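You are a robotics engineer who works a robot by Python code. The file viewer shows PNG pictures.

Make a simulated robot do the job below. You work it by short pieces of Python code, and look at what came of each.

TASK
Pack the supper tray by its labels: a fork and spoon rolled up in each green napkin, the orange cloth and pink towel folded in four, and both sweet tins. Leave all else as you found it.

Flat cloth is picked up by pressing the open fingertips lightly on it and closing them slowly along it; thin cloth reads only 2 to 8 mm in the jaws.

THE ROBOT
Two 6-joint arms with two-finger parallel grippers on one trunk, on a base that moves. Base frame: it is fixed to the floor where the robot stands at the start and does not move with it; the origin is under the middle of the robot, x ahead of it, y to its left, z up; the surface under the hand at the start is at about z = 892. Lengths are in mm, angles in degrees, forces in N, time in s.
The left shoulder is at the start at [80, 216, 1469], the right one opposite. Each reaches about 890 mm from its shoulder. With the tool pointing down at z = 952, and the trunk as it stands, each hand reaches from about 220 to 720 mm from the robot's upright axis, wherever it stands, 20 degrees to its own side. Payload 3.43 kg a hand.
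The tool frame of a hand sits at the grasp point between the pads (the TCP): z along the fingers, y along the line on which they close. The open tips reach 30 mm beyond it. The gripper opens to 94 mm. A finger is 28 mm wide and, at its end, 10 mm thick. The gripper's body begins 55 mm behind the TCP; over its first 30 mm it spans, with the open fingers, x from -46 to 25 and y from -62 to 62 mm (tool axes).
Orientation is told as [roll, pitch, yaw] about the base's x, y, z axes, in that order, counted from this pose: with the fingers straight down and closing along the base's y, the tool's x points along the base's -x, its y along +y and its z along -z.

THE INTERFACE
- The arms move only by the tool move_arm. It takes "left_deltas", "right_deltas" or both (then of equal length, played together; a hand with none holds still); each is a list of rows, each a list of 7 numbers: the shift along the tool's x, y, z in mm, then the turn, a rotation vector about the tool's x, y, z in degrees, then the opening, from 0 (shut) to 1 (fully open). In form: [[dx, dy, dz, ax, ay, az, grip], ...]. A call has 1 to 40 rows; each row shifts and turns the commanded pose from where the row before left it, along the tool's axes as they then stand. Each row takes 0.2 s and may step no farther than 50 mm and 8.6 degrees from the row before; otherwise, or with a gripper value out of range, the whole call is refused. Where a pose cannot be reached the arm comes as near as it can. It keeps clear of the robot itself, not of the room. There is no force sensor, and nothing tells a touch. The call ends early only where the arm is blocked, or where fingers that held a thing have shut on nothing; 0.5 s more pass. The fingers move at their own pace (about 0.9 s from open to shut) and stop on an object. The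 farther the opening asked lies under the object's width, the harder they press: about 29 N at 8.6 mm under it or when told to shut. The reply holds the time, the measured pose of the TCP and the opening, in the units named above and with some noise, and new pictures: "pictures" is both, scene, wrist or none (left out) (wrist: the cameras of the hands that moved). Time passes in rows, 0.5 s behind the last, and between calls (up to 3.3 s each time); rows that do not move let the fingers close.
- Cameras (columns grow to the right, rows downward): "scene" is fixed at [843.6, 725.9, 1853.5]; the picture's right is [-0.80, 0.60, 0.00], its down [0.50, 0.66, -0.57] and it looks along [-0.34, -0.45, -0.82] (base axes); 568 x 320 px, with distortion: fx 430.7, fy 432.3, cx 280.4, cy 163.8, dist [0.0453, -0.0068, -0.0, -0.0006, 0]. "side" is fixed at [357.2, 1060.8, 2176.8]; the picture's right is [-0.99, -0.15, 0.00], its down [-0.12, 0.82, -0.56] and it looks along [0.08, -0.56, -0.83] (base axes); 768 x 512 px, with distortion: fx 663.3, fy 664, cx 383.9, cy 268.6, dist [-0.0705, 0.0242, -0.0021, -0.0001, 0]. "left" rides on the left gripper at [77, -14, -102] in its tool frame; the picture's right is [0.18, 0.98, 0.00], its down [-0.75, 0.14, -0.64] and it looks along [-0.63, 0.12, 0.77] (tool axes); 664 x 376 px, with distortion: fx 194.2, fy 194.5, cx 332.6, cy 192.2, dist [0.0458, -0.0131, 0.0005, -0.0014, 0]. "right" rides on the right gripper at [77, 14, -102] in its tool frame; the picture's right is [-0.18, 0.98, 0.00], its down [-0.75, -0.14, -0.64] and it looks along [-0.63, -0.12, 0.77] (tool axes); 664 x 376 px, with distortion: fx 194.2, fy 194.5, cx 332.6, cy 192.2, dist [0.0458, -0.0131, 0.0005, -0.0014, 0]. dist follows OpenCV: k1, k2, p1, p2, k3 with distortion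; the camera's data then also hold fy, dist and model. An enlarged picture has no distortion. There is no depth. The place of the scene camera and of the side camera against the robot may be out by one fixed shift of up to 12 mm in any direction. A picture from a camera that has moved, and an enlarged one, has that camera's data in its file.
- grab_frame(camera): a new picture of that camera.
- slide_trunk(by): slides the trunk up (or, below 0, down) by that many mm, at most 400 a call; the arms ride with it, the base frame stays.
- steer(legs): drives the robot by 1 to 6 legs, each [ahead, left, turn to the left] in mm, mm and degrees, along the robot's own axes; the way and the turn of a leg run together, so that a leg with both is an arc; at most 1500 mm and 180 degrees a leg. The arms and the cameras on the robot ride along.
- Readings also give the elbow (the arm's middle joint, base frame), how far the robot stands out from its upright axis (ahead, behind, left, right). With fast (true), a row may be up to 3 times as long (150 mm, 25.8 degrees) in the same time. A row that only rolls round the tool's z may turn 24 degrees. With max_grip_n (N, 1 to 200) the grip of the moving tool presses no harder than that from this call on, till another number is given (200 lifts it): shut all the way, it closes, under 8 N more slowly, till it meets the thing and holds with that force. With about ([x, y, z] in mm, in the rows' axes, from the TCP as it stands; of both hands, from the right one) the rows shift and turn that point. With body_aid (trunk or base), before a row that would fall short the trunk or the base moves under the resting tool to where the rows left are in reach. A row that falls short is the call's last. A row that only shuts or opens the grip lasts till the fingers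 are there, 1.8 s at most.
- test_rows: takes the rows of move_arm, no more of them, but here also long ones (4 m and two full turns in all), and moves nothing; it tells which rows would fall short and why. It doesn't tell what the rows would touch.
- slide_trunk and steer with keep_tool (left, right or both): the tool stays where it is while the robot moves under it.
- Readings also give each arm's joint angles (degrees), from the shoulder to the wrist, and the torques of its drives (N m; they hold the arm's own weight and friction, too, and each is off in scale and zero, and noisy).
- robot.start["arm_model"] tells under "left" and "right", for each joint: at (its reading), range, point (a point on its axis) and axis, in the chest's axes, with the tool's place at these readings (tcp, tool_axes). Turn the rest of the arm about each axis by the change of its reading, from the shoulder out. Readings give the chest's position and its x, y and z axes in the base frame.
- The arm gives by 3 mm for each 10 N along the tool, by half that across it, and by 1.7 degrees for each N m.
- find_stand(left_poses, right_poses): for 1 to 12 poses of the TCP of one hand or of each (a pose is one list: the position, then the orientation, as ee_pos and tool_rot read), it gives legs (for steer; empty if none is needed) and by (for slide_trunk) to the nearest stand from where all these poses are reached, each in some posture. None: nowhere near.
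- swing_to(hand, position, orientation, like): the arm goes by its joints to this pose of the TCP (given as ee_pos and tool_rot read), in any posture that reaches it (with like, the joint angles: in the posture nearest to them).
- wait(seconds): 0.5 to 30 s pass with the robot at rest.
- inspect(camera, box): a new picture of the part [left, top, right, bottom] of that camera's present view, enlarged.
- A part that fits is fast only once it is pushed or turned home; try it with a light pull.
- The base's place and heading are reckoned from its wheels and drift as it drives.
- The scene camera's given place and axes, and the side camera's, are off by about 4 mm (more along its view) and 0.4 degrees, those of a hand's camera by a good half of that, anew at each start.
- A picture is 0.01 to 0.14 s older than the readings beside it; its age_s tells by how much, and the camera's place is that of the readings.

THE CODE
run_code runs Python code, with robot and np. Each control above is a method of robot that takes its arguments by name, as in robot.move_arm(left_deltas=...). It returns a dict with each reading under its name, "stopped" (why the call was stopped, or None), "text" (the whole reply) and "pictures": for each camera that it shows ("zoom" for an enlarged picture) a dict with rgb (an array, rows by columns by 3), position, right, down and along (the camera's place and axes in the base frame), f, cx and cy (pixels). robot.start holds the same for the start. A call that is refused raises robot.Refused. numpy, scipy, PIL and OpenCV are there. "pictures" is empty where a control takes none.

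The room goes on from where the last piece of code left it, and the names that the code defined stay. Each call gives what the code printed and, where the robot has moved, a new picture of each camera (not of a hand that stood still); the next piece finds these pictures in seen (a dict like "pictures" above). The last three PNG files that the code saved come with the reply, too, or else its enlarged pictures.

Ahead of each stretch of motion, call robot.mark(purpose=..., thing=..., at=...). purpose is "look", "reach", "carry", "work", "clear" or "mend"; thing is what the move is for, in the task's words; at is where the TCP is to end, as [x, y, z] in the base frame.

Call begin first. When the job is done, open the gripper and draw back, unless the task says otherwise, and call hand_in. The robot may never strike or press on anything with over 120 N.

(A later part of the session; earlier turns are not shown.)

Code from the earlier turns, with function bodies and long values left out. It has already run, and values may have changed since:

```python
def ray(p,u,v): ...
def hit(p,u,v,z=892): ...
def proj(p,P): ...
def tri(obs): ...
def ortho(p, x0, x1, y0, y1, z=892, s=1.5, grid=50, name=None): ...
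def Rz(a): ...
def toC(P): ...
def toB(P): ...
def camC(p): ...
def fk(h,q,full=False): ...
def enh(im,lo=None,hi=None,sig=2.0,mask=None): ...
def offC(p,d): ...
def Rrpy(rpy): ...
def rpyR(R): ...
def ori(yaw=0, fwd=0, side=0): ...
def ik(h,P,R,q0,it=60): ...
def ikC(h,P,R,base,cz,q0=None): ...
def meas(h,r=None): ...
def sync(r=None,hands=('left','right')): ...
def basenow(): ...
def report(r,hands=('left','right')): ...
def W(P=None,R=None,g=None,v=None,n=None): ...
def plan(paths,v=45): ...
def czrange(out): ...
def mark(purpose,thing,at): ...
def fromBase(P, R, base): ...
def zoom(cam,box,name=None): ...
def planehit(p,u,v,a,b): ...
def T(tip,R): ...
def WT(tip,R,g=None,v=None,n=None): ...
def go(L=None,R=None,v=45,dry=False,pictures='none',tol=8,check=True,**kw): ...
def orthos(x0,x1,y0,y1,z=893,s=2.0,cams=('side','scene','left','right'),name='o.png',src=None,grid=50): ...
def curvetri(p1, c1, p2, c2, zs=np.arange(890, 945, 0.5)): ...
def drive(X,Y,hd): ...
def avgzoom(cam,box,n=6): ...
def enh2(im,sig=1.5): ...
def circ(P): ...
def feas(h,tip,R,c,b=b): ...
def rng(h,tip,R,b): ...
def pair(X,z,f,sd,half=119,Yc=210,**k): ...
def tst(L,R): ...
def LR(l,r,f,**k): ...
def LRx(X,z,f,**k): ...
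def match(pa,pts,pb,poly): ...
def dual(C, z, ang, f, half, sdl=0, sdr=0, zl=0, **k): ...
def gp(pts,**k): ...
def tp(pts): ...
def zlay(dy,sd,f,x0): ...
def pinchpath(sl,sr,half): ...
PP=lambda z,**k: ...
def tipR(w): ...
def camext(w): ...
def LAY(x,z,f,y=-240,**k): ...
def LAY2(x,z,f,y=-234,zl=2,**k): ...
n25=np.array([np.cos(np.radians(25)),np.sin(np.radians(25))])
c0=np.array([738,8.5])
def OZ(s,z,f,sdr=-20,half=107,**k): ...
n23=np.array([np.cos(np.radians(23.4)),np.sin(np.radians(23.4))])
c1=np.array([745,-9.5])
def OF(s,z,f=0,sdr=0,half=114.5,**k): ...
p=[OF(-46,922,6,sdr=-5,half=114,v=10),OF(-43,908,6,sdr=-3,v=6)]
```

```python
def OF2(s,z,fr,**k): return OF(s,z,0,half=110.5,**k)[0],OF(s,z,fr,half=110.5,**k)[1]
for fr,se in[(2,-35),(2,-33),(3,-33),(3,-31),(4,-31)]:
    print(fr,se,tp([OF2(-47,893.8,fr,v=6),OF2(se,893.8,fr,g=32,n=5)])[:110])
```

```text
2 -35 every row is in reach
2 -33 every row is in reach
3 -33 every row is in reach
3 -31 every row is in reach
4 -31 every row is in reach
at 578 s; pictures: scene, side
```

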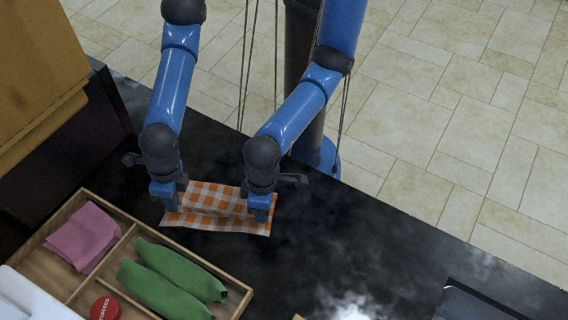

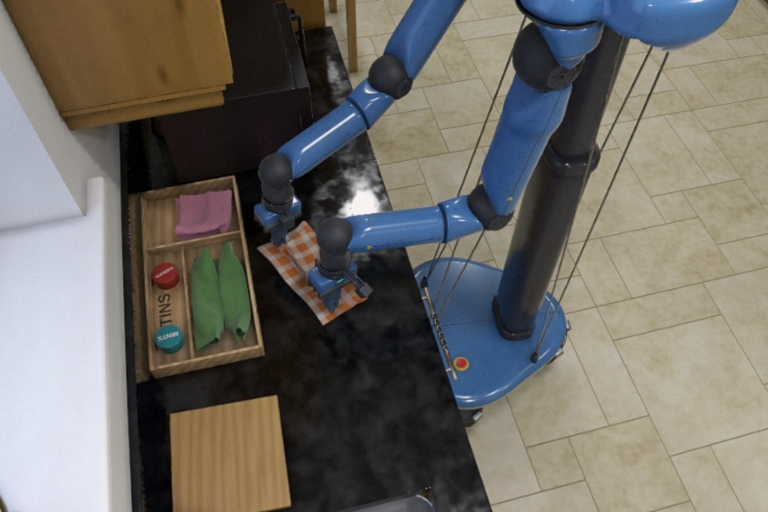

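```python
gp([OF2(-47,893.8,2,v=6),OF2(-33.5,893.8,2,g=32,n=5),OF2(-33,893.8,2,g=32,n=2)])
mark('clear','orange cloth',(700,-29,1015))
gp([OF2(-33,915,2,g=32,v=12),OF(-45,985,8,half=108,g=40,v=30)])
zl=zoom('left',[200,40,460,220],'z1.png');zr=zoom('right',[200,40,460,220],'z2.png')
orthos(540,840,-200,180,893,2.5,['side','scene','left','right'],'o1.png',50)
```

```text
t 580.6 stopped: None | base [ 167.6 -134.    -5.6] cz 1505.3
  left [671.3  79.2 925.9] err [0.4 0.4 2.1] rot err [ 0.3 -0.4 -0.1] gap 31.5 q [7.5, 7.0, 0.0, 86.1, -0.3, -92.8, -68.5] tq [0.3, 8.17, -1.21, 4.7, -0.04, 0.05, -0.05]
  right [ 754.3 -125.2  925.6] err [-3.3 -0.8  1.8] rot err [0.1 0.  0.2] gap 32.3 q [-30.0, 51.4, 0.0, 11.4, 0.0, -60.8, -89.4] tq [0.39, 20.3, -0.12, 5.58, -0.09, -0.02, 0.0]
t 582.4 stopped: None | base [ 167.7 -134.    -5.6] cz 1504.4
  left [ 657.6   70.4 1014.7] err [ 0.6  0.3 -0. ] rot err [ 0.1 -0.5 -0.2] gap 40.6 q [4.6, 1.7, 0.0, 108.5, -3.5, -102.3, -66.5] tq [0.14, 8.67, -0.79, 5.93, 0.09, 0.04, -0.12]
  right [ 741.7 -128.1 1014.6] err [-1.   0.1 -0.1] rot err [0.  0.2 0.2] gap 40.3 q [-30.3, 30.9, 0.0, 66.8, 0.0, -89.8, -89.1] tq [0.5, 18.69, -0.08, 7.08, -0.05, 0.17, -0.01]
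at 582 s; pictures: scene, right, left, side, z1.png, z2.png, o1.png
```

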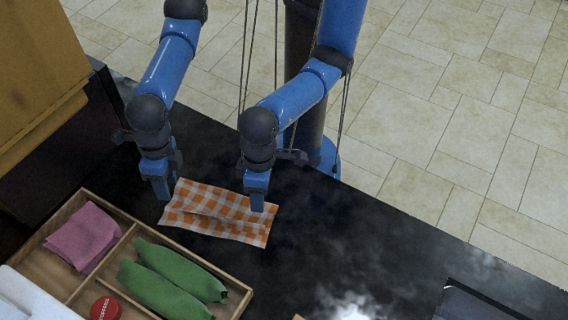

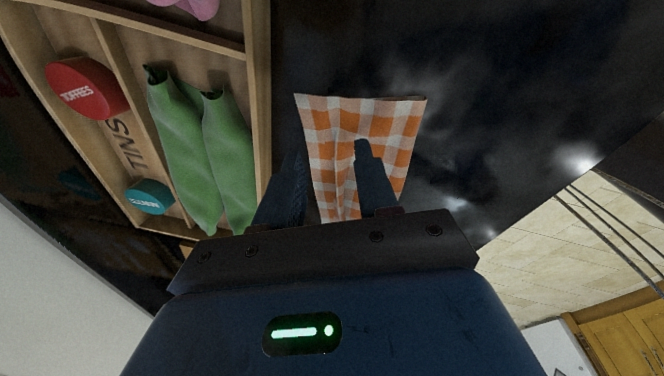

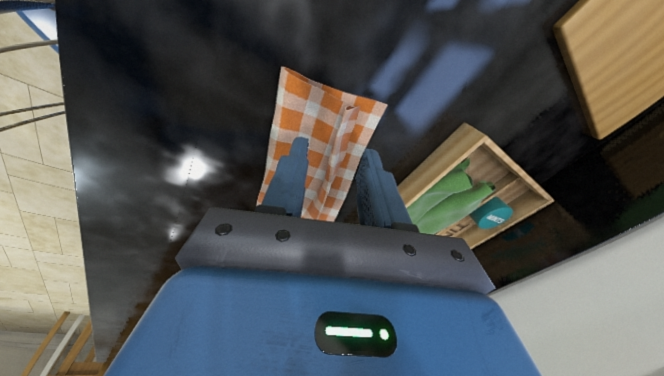

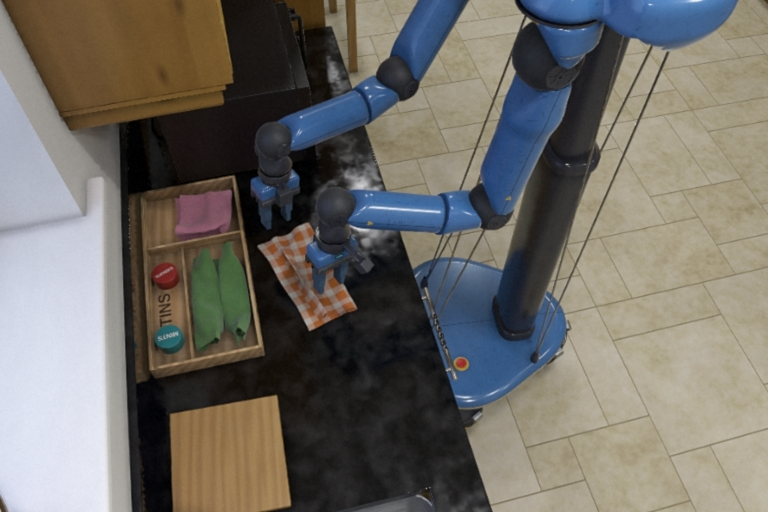

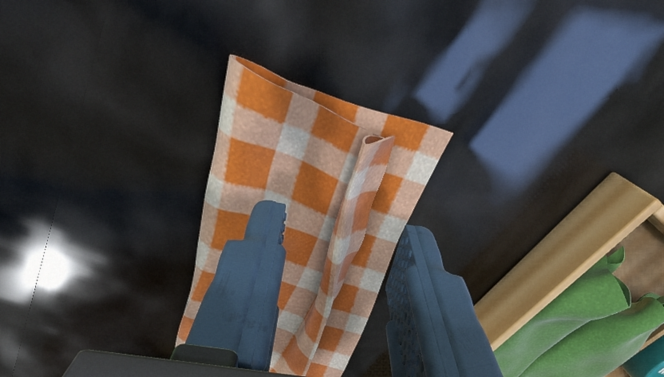

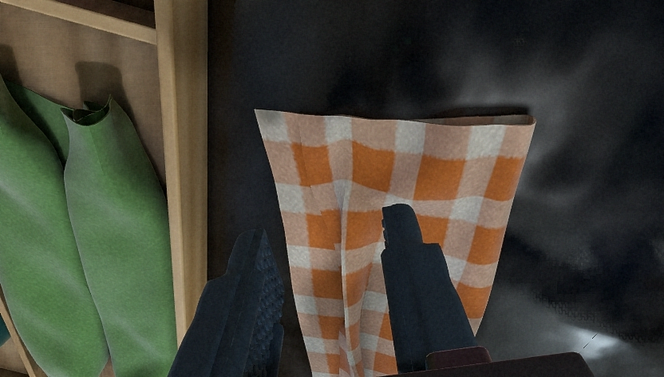

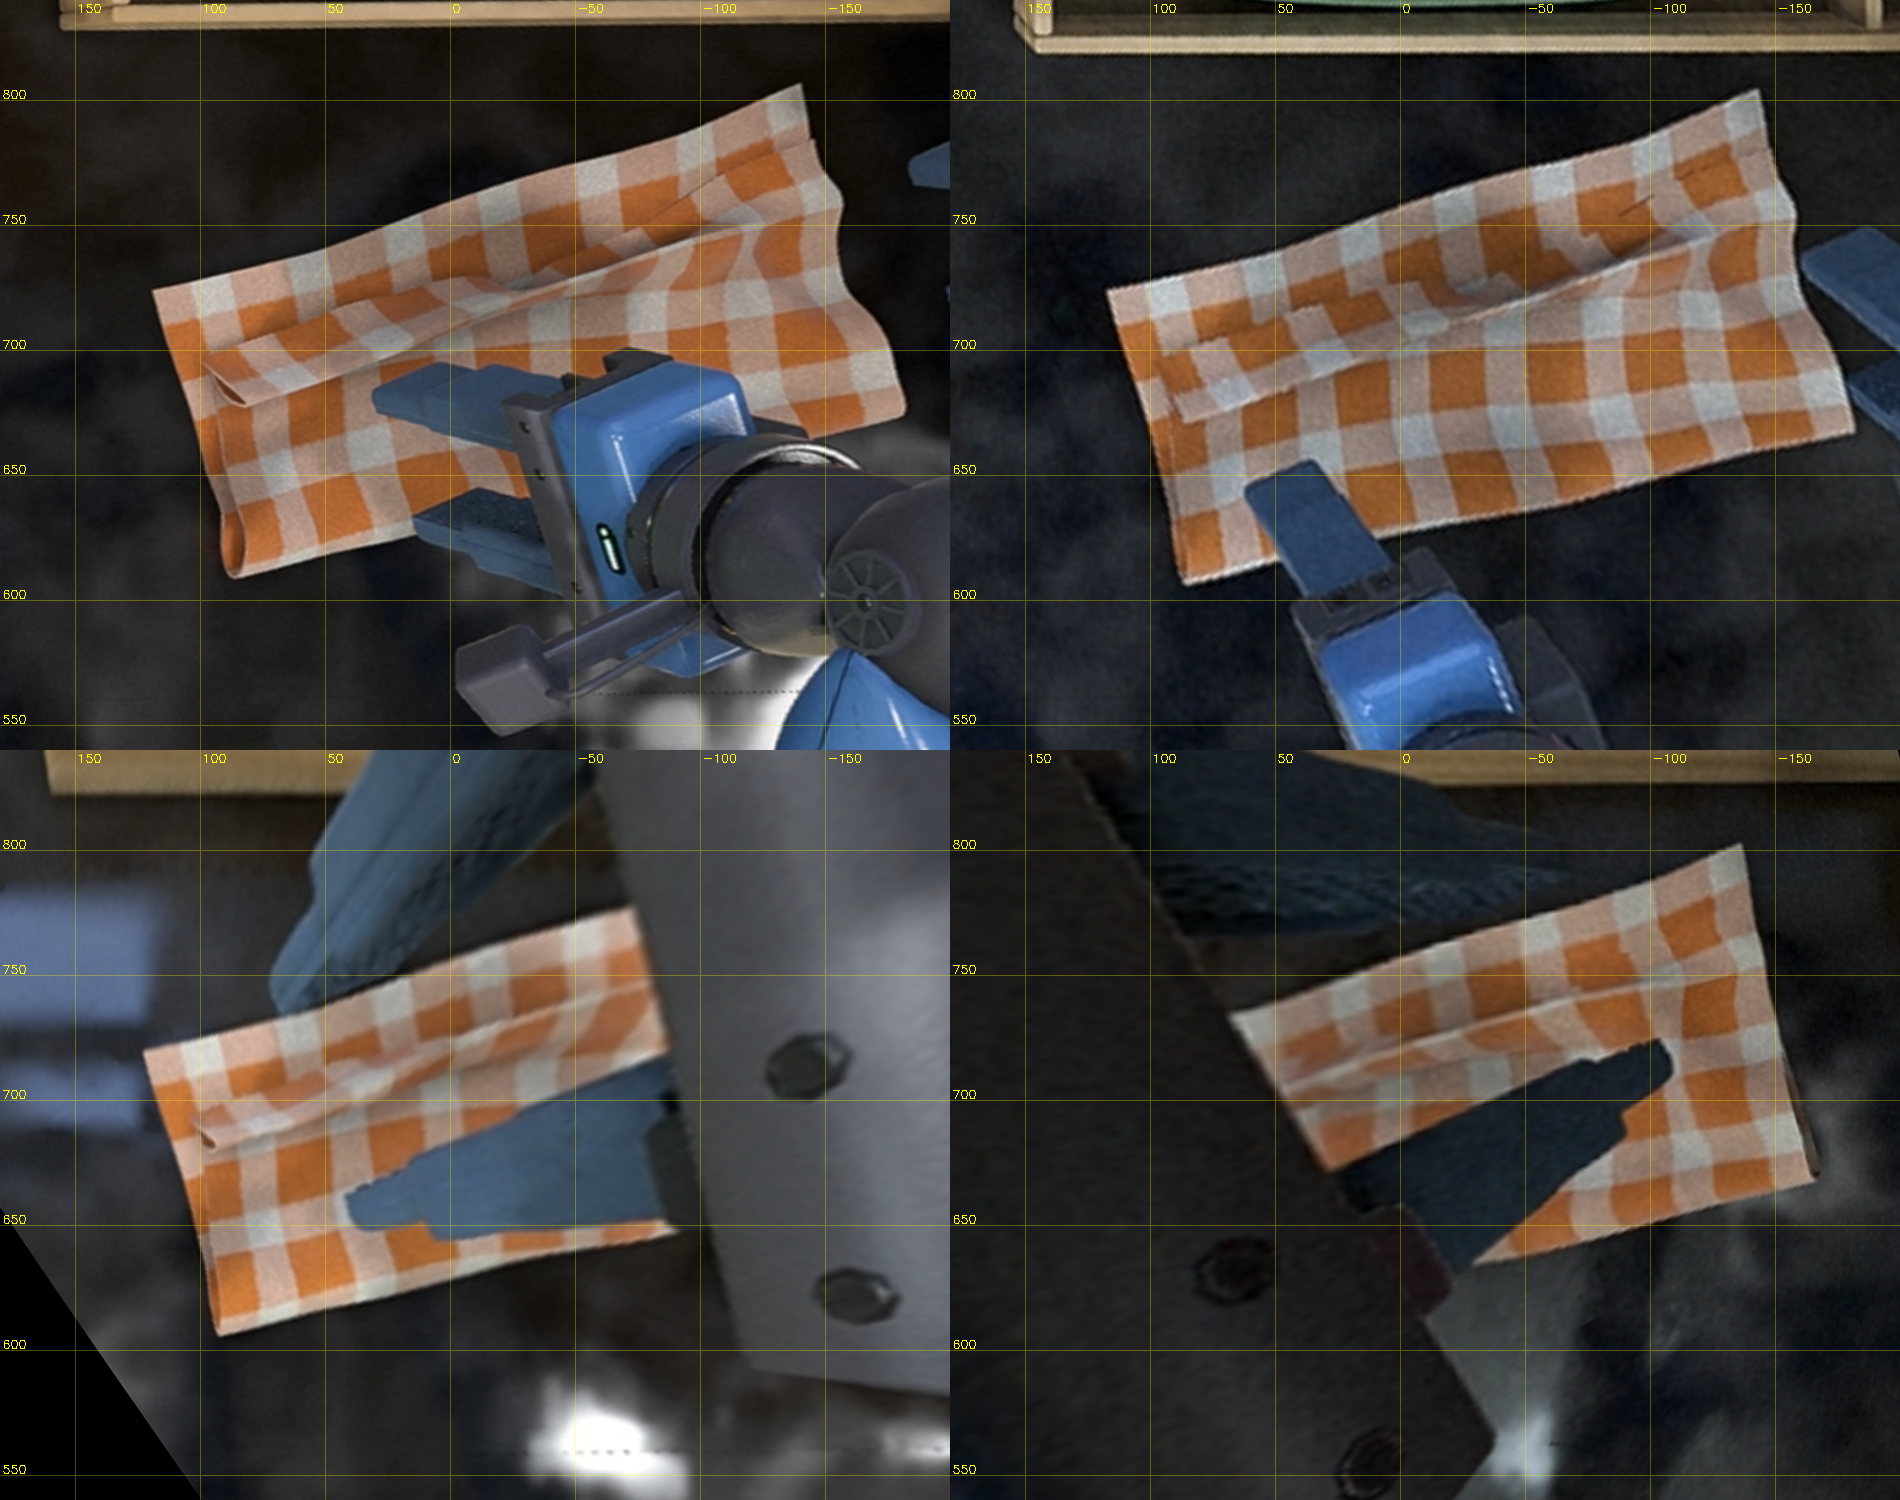

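```python
zl=zoom('left',[270,60,395,135],'z1.png');zs=zoom('side',[285,280,365,335],'z2.png');zc=zoom('scene',[150,170,290,255],'z3.png')
zr=zoom('right',[285,85,435,170])
```

```text
at 582 s; pictures: z1.png, z2.png, z3.png
```

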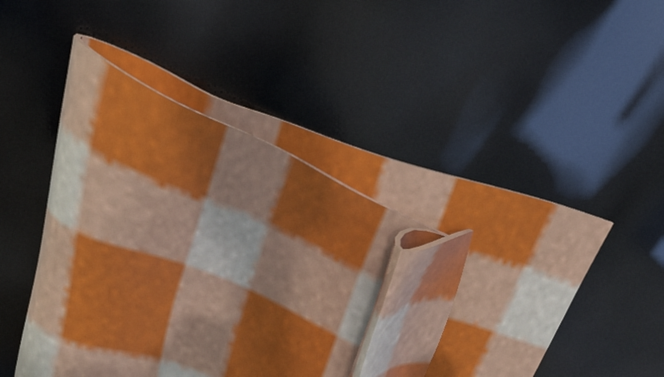

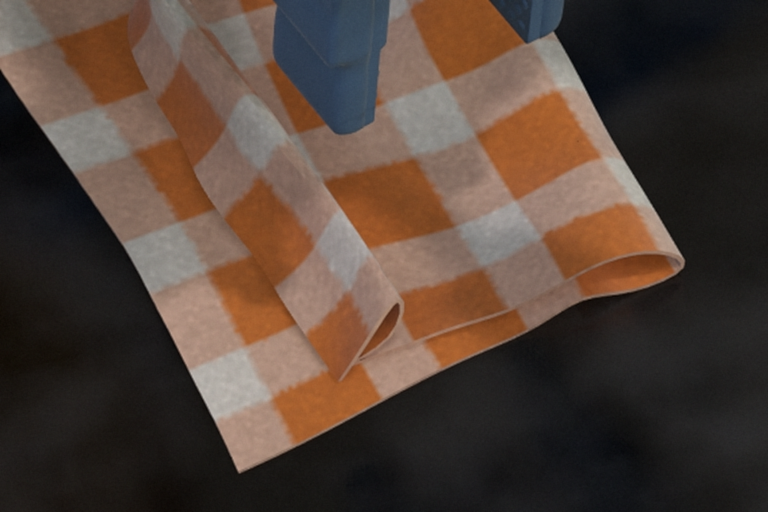

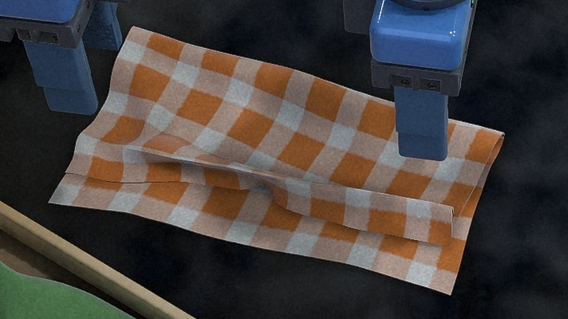

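```python
Q=Rz(17.6);nb=Q[:,0]
BL=Q@ori(-180,10);BR=Q@ori(0,10)
l0=np.array([660,45,899.6]);r0=np.array([704,-88,899.6])
Lp=[WT(l0+[0,8,55],Q@ori(-150,10),g=56),WT(l0+[0,0,18],BL,g=58),WT(l0,BL,g=58,v=10),WT(l0+66*nb,BL,g=58,v=10)]
Rp=[WT(r0+[8,-12,55],Q@ori(30,10),g=56),WT(r0+[0,0,18],BR,g=58),WT(r0,BR,g=58,v=10),WT(r0+60*nb,BR,g=58,v=10)]
print(tst(Lp,Rp))
```

```text
every row is in reach
at 582 s; pictures: scene, side
```

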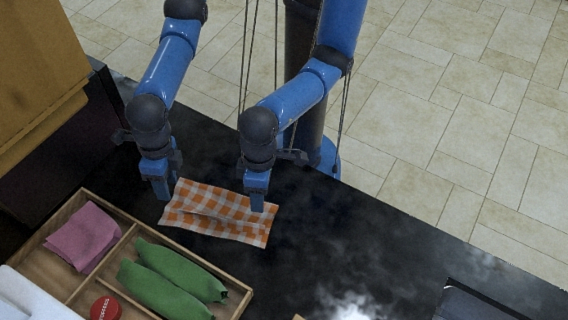

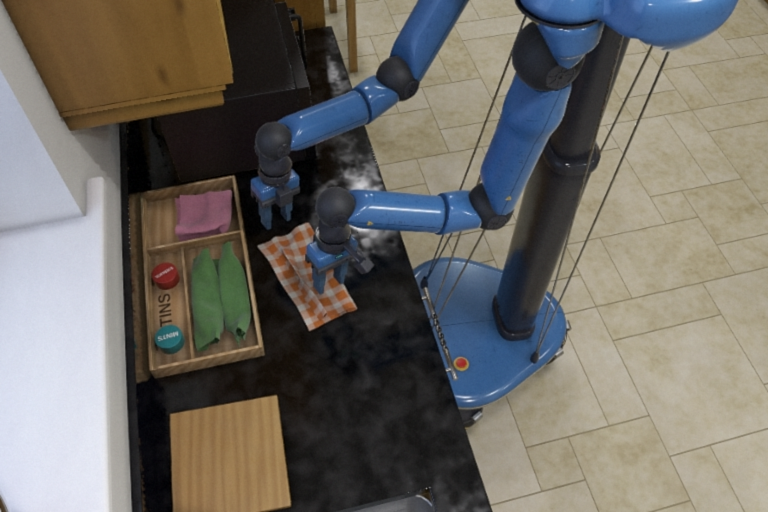

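```python
mark('work','orange cloth',(725,-7,930))
Lp[-1]=WT(l0+46*nb,BL,g=58,v=9);Rp[-1]=WT(r0+44*nb,BR,g=58,v=9)
go(Lp,Rp)
zl=zoom('left',[130,40,560,230],'z1.png');zs=zoom('side',[250,215,380,345],'z2.png');zc=zoom('scene',[145,165,295,260],'z3.png')
```

```text
t 587.0 stopped: None | base [ 167.6 -134.    -5.6] cz 1504.4
  left [699.9  57.3 930.3] err [ 1.  -0.1  1.2] rot err [-0.1 -0.4 -0.2] gap 56.6 q [3.0, 6.1, 0.0, 87.7, -3.4, -83.9, -159.7] tq [-0.09, 9.6, -0.87, 6.21, 0.0, 0.16, -0.07]
  right [739.6 -76.3 929.4] err [-1.4 -0.   0.3] rot err [-0.2 -0.2  0.3] gap 57.4 q [-35.8, 38.0, 0.0, 38.4, -2.5, -66.6, 12.9] tq [0.05, 19.22, -0.16, 6.97, -0.1, 0.13, 0.02]
at 587 s; pictures: scene, right, left, side, z1.png, z2.png, z3.png
```

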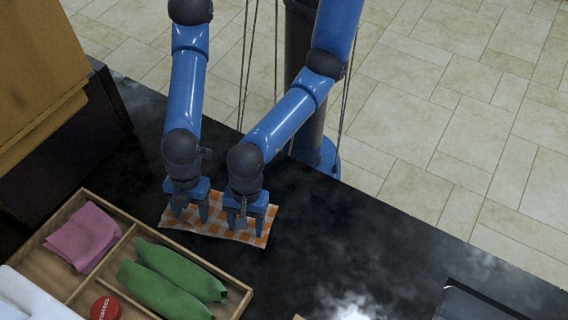

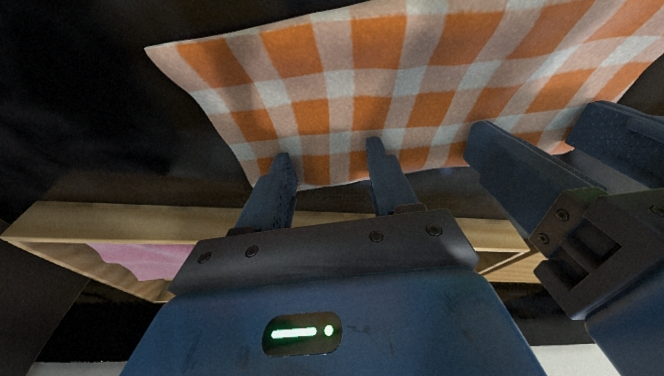

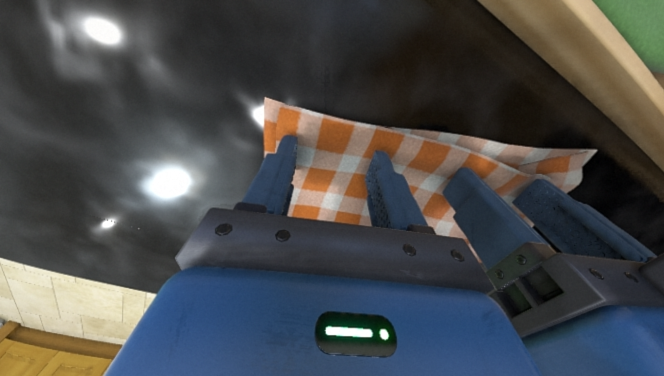

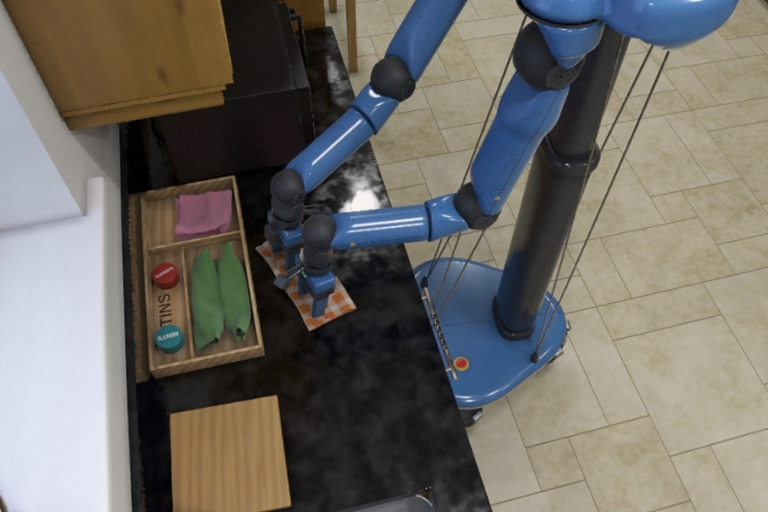

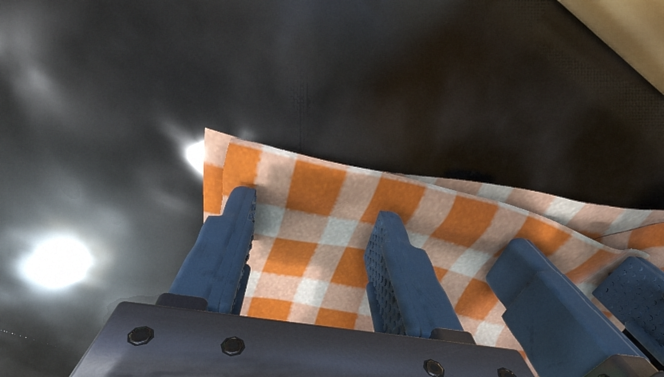

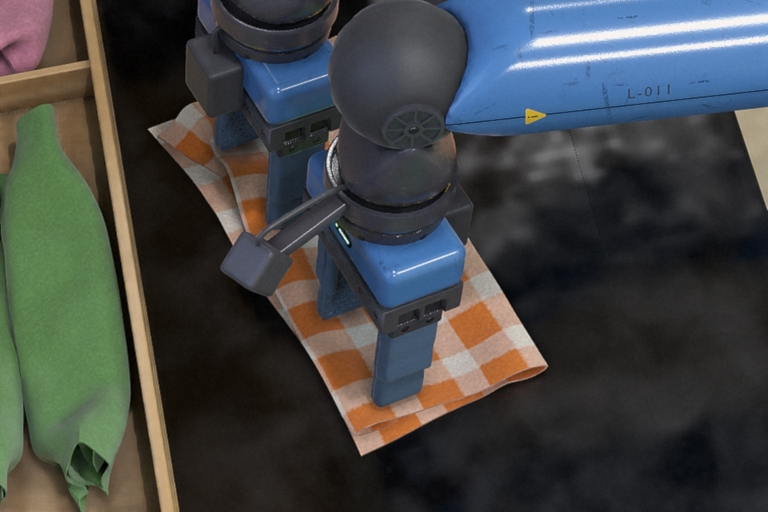

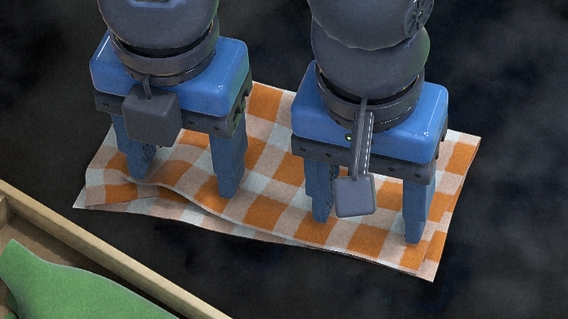

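```python
zl=zoom('left',[250,85,400,170],'z1.png');zc=zoom('scene',[155,205,275,255],'z3.png');zs=zoom('side',[290,290,350,335],'z2.png')
```

```text
at 587 s; pictures: z1.png, z3.png, z2.png
```

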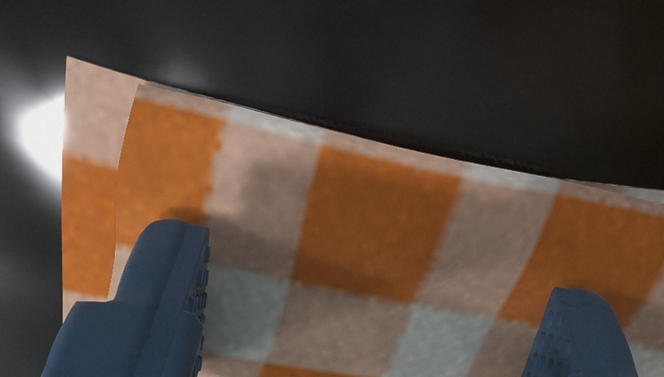

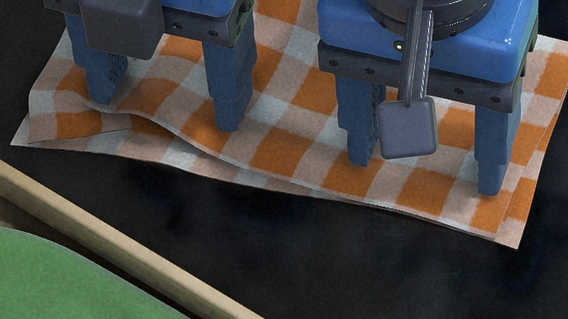

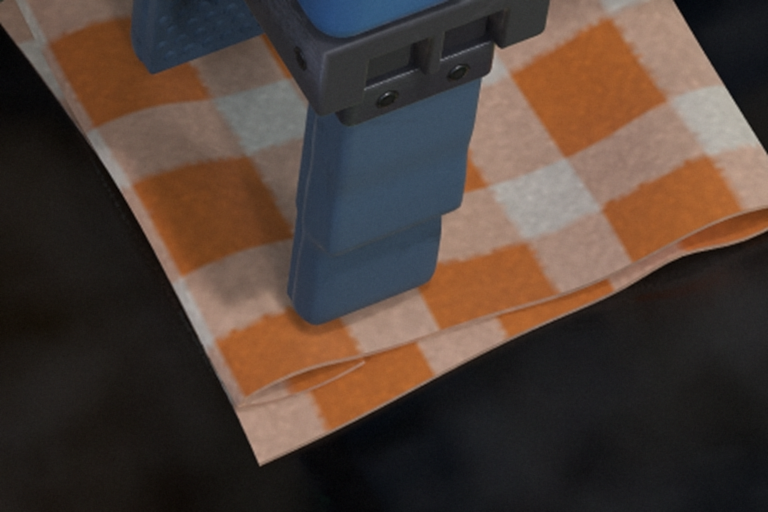

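```python
mark('mend','orange cloth',(735,-15,985))
pl=l0+46*nb;pr=r0+44*nb
Lp=[WT(pl+[-3,0,18],BL,v=10),WT([700,75,965],Q@ori(-90,8),g=40,v=25)]
Rp=[WT(pr+[-3,0,18],BR,v=10),WT([758,-112,965],Q@ori(90,10),g=40,v=25)]
print(tst(Lp,Rp));go(Lp,Rp)
zl=zoom('left',[220,50,440,210],'z1.png');zr=zoom('right',[240,60,460,220],'z2.png')
orthos(570,840,-200,150,896,2.8,['side','scene','left','right'],'o1.png',50)
```

```text
every row is in reach
t 590.2 stopped: None | base [ 167.6 -134.    -5.6] cz 1504.4
  left [696.7  73.8 995.8] err [0.7 0.1 1.1] rot err [ 0.  -0.4 -0.1] gap 39.7 q [5.7, 7.1, 0.0, 98.5, -2.5, -97.5, -72.8] tq [-0.61, 9.89, -1.09, 5.78, -0.06, 0.19, -0.09]
  right [ 752.4 -114.   994.2] err [-0.7 -0.5 -0.3] rot err [ 0.  -0.1  0.2] gap 40.3 q [-31.7, 32.7, 0.0, 59.8, -1.4, -82.5, -81.9] tq [-0.24, 18.86, -0.19, 7.28, -0.03, 0.07, 0.03]
at 590 s; pictures: scene, right, left, side, z1.png, z2.png, o1.png
```

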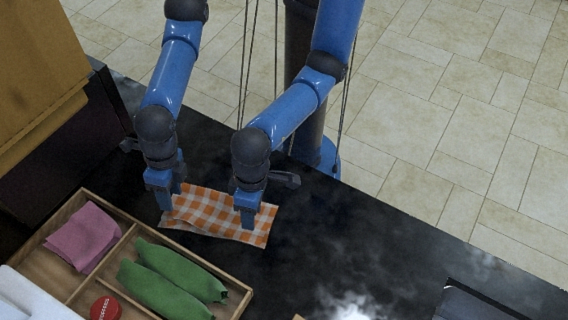

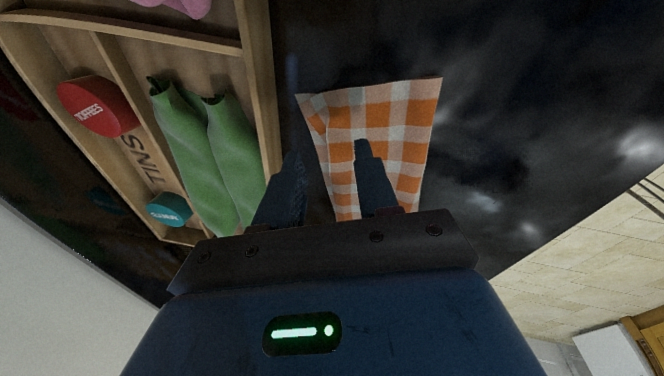

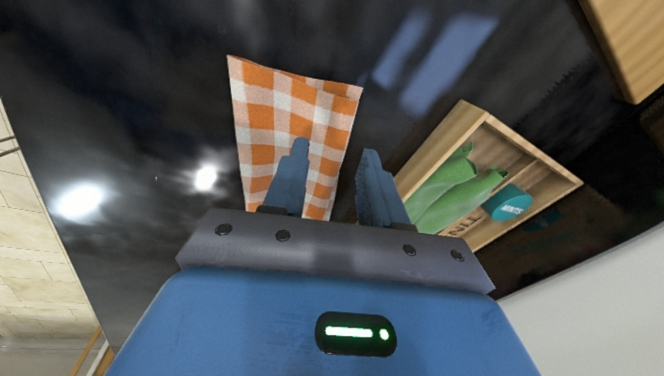

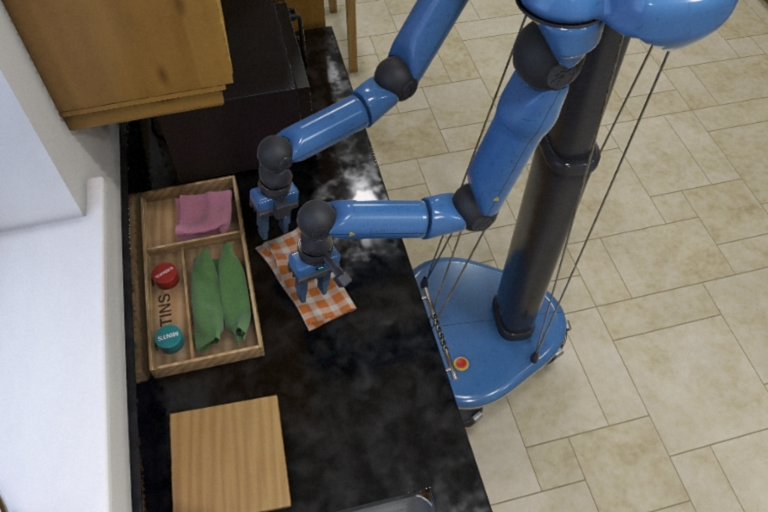

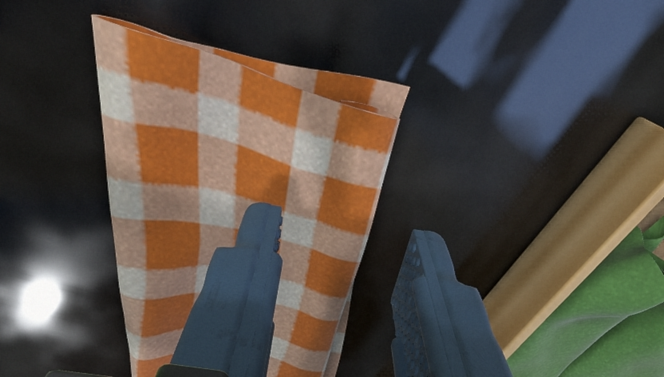

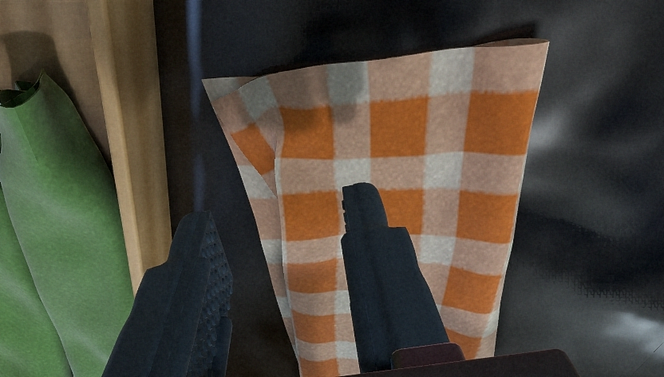

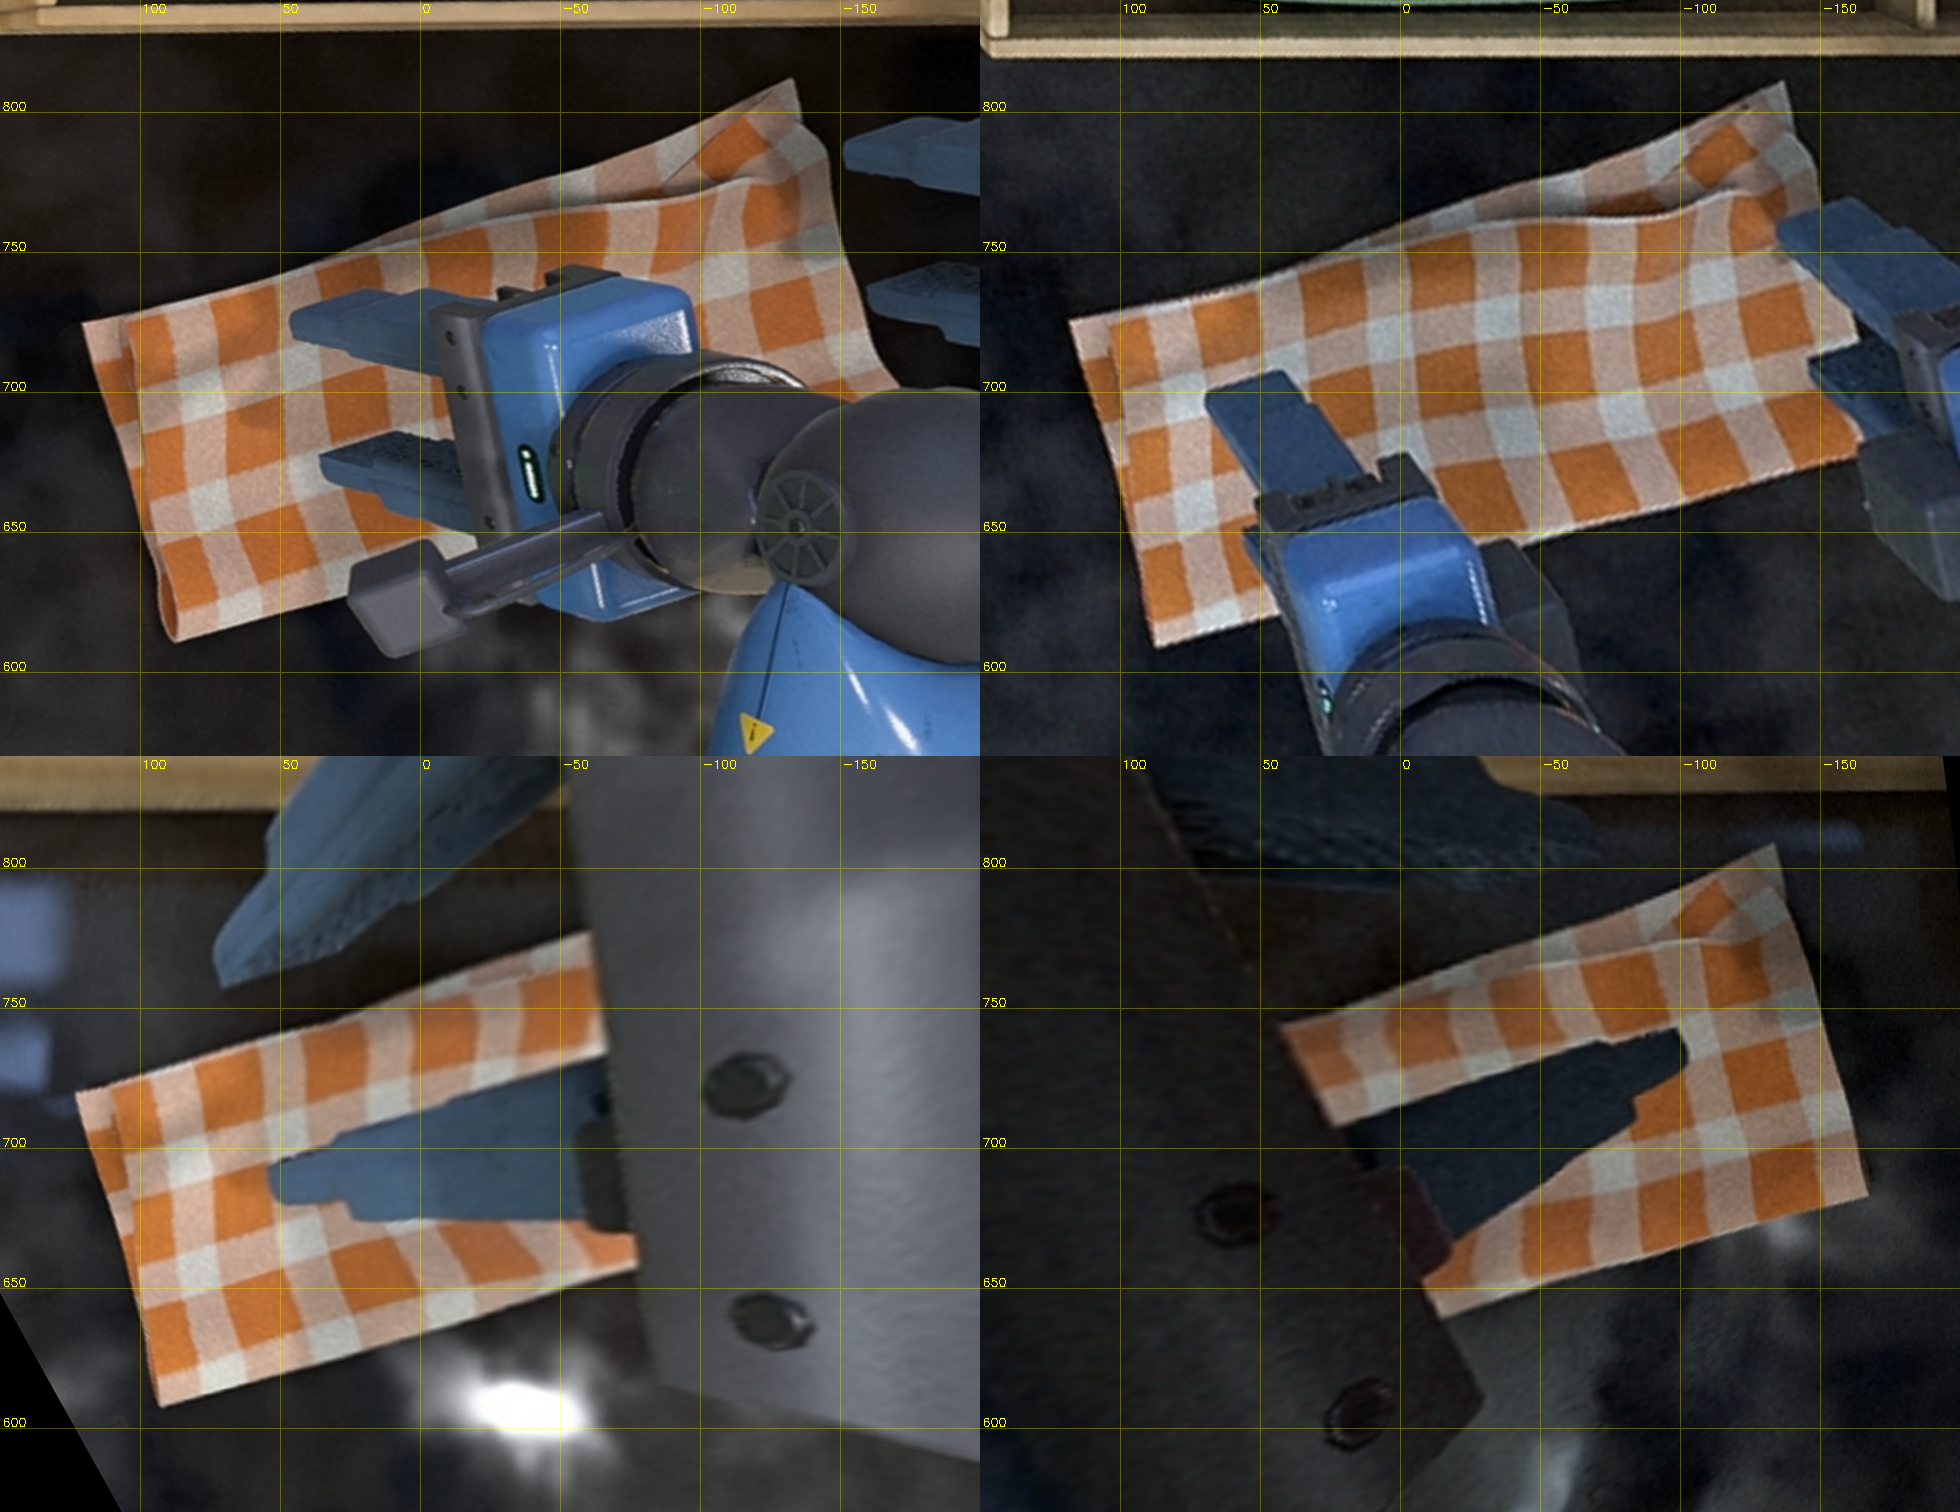

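```python
Q=Rz(16);nb=Q[:,0]
GL=Q@ori(-90,2.5);GR=Q@ori(90,6)
gl=np.array([713,67,896.1]);gr=np.array([758,-92,898.6])
mark('mend','orange cloth',(735,-12,927))
go([WT(gl+[0,0,20],GL,g=44),WT(gl,GL,g=44,v=10)],[WT(gr+[0,0,20],GR,g=38),WT(gr,GR,g=38,v=10)])
zl=zoom('left',[230,70,440,220],'z1.png');zr=zoom('right',[230,70,440,220],'z2.png')
```

```text
t 592.2 stopped: None | base [ 167.6 -134.    -5.6] cz 1504.4
  left [712.5  66.6 928.1] err [ 0.8 -0.   2. ] rot err [ 0.1 -0.6  0.1] gap 43.7 q [5.5, 12.2, 0.0, 80.0, -0.8, -89.2, -73.6] tq [0.06, 11.17, -1.07, 6.06, 0.04, -0.14, -0.09]
  right [753.9 -92.7 928.6] err [-1.1  0.2  0.2] rot err [ 0.2 -0.2  0.2] gap 37.4 q [-33.3, 45.8, 0.0, 23.8, -1.3, -63.4, -78.2] tq [0.37, 20.62, -0.17, 6.42, -0.05, 0.09, 0.03]
at 592 s; pictures: scene, right, left, side, z1.png, z2.png
```

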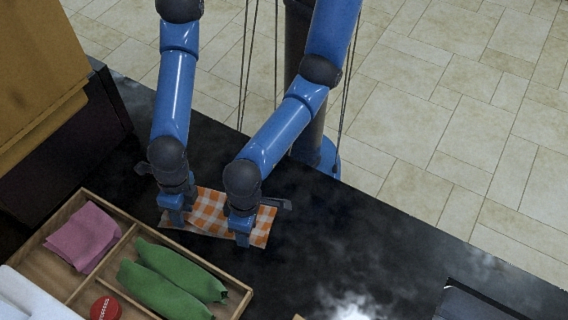

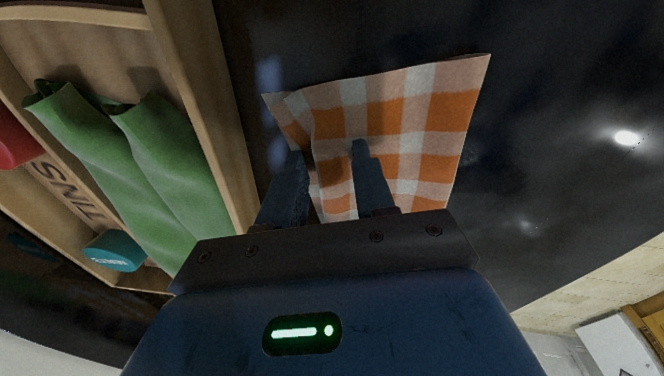

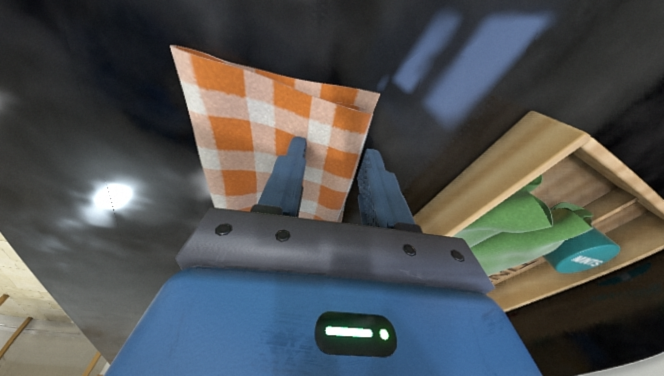

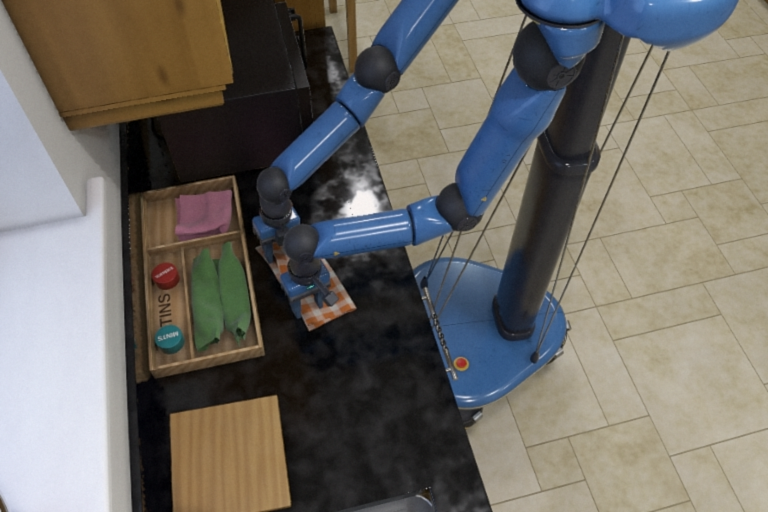

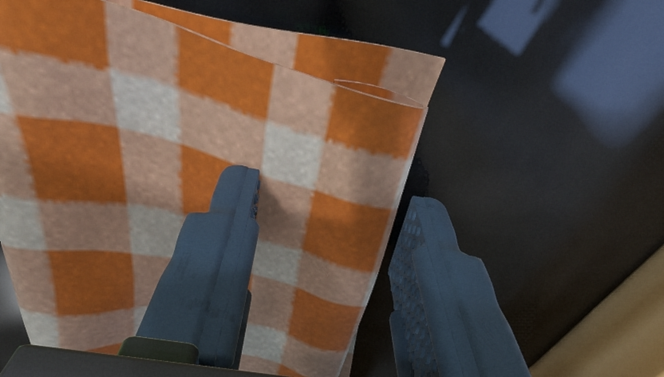

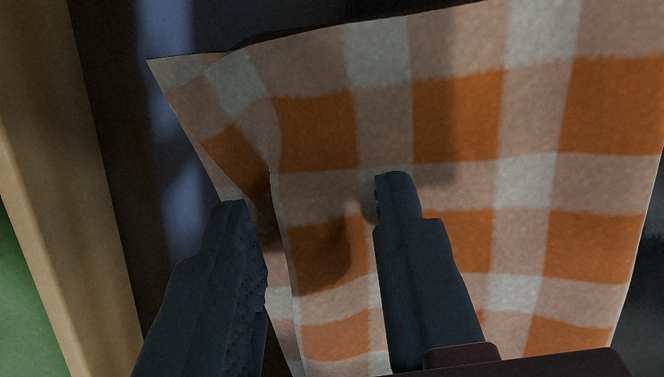

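```python
gl2=gl+[0,0,-1.7]
go([WT(gl2,GL,g=44,n=1),WT(gl2-19*nb,GL,g=5,n=6),WT(gl2-20*nb,GL,g=0,n=2)],[WT(gr,GR,g=38,n=1),WT(gr-4*nb,GR,g=5,n=6),WT(gr-4*nb,GR,g=0,n=2)],max_grip_n=15)
zl=zoom('left',[230,70,440,220],'z1.png');zr=zoom('right',[230,70,440,220],'z2.png')
```

```text
t 595.2 stopped: None | base [ 167.6 -134.    -5.6] cz 1504.4
  left [693.1  61.3 926.1] err [0.6 0.2 1.7] rot err [ 0.1 -0.6 -0.4] gap 3.4 q [4.8, 9.0, 0.0, 83.9, -0.7, -89.8, -73.3] tq [0.09, 10.51, -0.94, 6.3, -0.05, -0.13, -0.1]
  right [750.  -93.9 928.1] err [-1.1  0.1 -0.3] rot err [ 0.1 -0.1  0.3] gap 10.7 q [-33.4, 43.8, 0.0, 27.6, -1.2, -65.4, -78.3] tq [0.7, 20.47, -0.28, 6.37, -0.2, 0.07, 0.02]
at 595 s; pictures: scene, right, left, side, z1.png, z2.png
```

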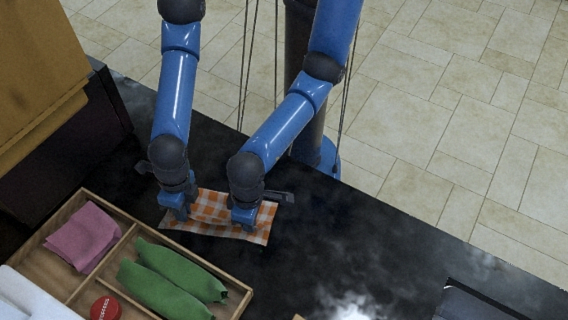

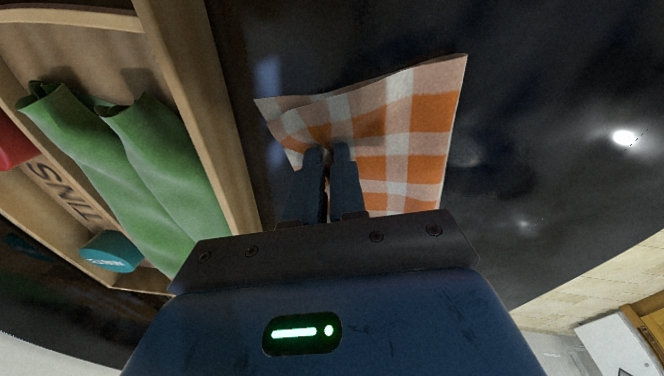

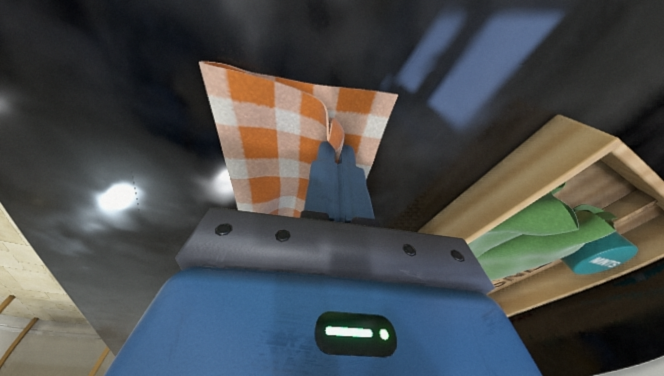

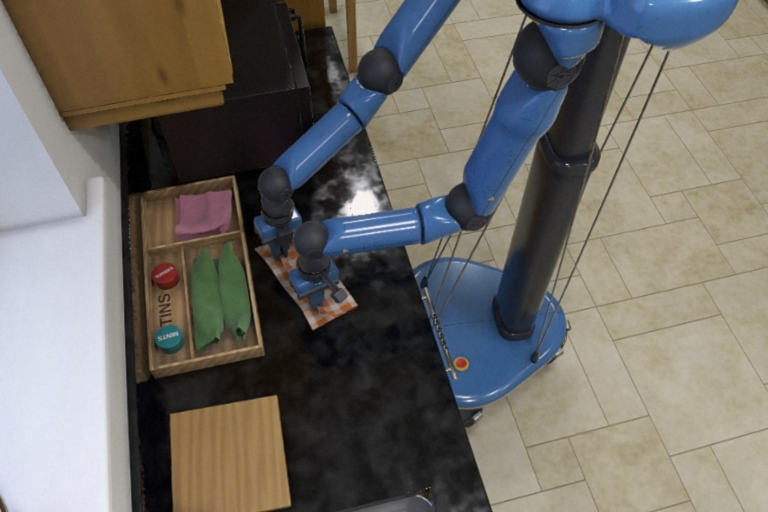

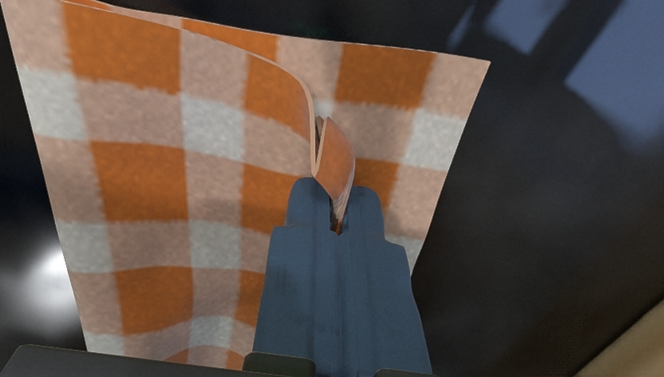

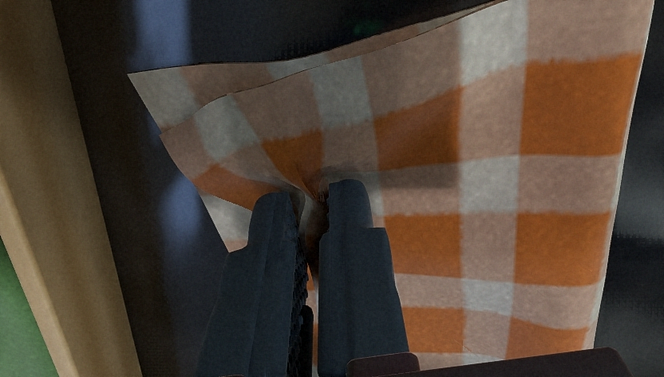

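```python
tl=gl2-20*nb;tr=gr-4*nb
go([W(g=0,n=3)],[W(g=0,n=3)],max_grip_n=25)
go([WT(tl-6*nb+[0,0,20],GL,v=10),WT(tl-25*nb+[0,0,48],GL,v=14)],[WT(tr-6*nb+[0,0,20],GR,v=10),WT(tr-28*nb+[0,0,52],GR,v=14)])
zl=zoom('left',[200,50,440,220],'z1.png');zr=zoom('right',[230,50,470,220],'z2.png');zc=zoom('scene',[145,165,295,260],'z3.png')
```

```text
t 595.9 stopped: None | base [ 167.6 -134.    -5.6] cz 1504.4
  left [692.6  60.8 926. ] err [ 0.1 -0.4  1.6] rot err [-0.  -0.6 -0.4] gap 3.2 q [4.7, 8.8, 0.0, 84.0, -0.7, -89.8, -73.2] tq [0.33, 9.65, -1.09, 5.59, -0.04, -0.16, -0.11]
  right [750.2 -93.8 928.8] err [-0.9  0.2  0.4] rot err [ 0.2 -0.   0.3] gap 9.9 q [-33.4, 43.8, 0.0, 27.8, -1.1, -65.6, -78.3] tq [0.65, 20.44, -0.27, 6.16, -0.19, 0.07, 0.0]
t 598.0 stopped: None | base [ 167.6 -134.    -5.6] cz 1504.4
  left [668.4  54.4 974.2] err [-0.   0.1  1.8] rot err [-0.  -0.6 -0.4] gap 3.2 q [3.7, 5.1, 0.0, 97.3, -0.8, -99.4, -72.4] tq [0.6, 9.45, -0.83, 5.81, -0.16, -0.17, -0.07]
  right [ 723.1 -101.9  980.6] err [-1.1 -0.2  0.2] rot err [ 0.1 -0.2 -0.1] gap 2.6 q [-34.0, 31.5, 0.0, 59.7, -1.3, -85.2, -77.7] tq [0.88, 18.73, -0.08, 7.02, -0.31, 0.1, -0.01]
at 598 s; pictures: scene, right, left, side, z1.png, z2.png, z3.png
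```

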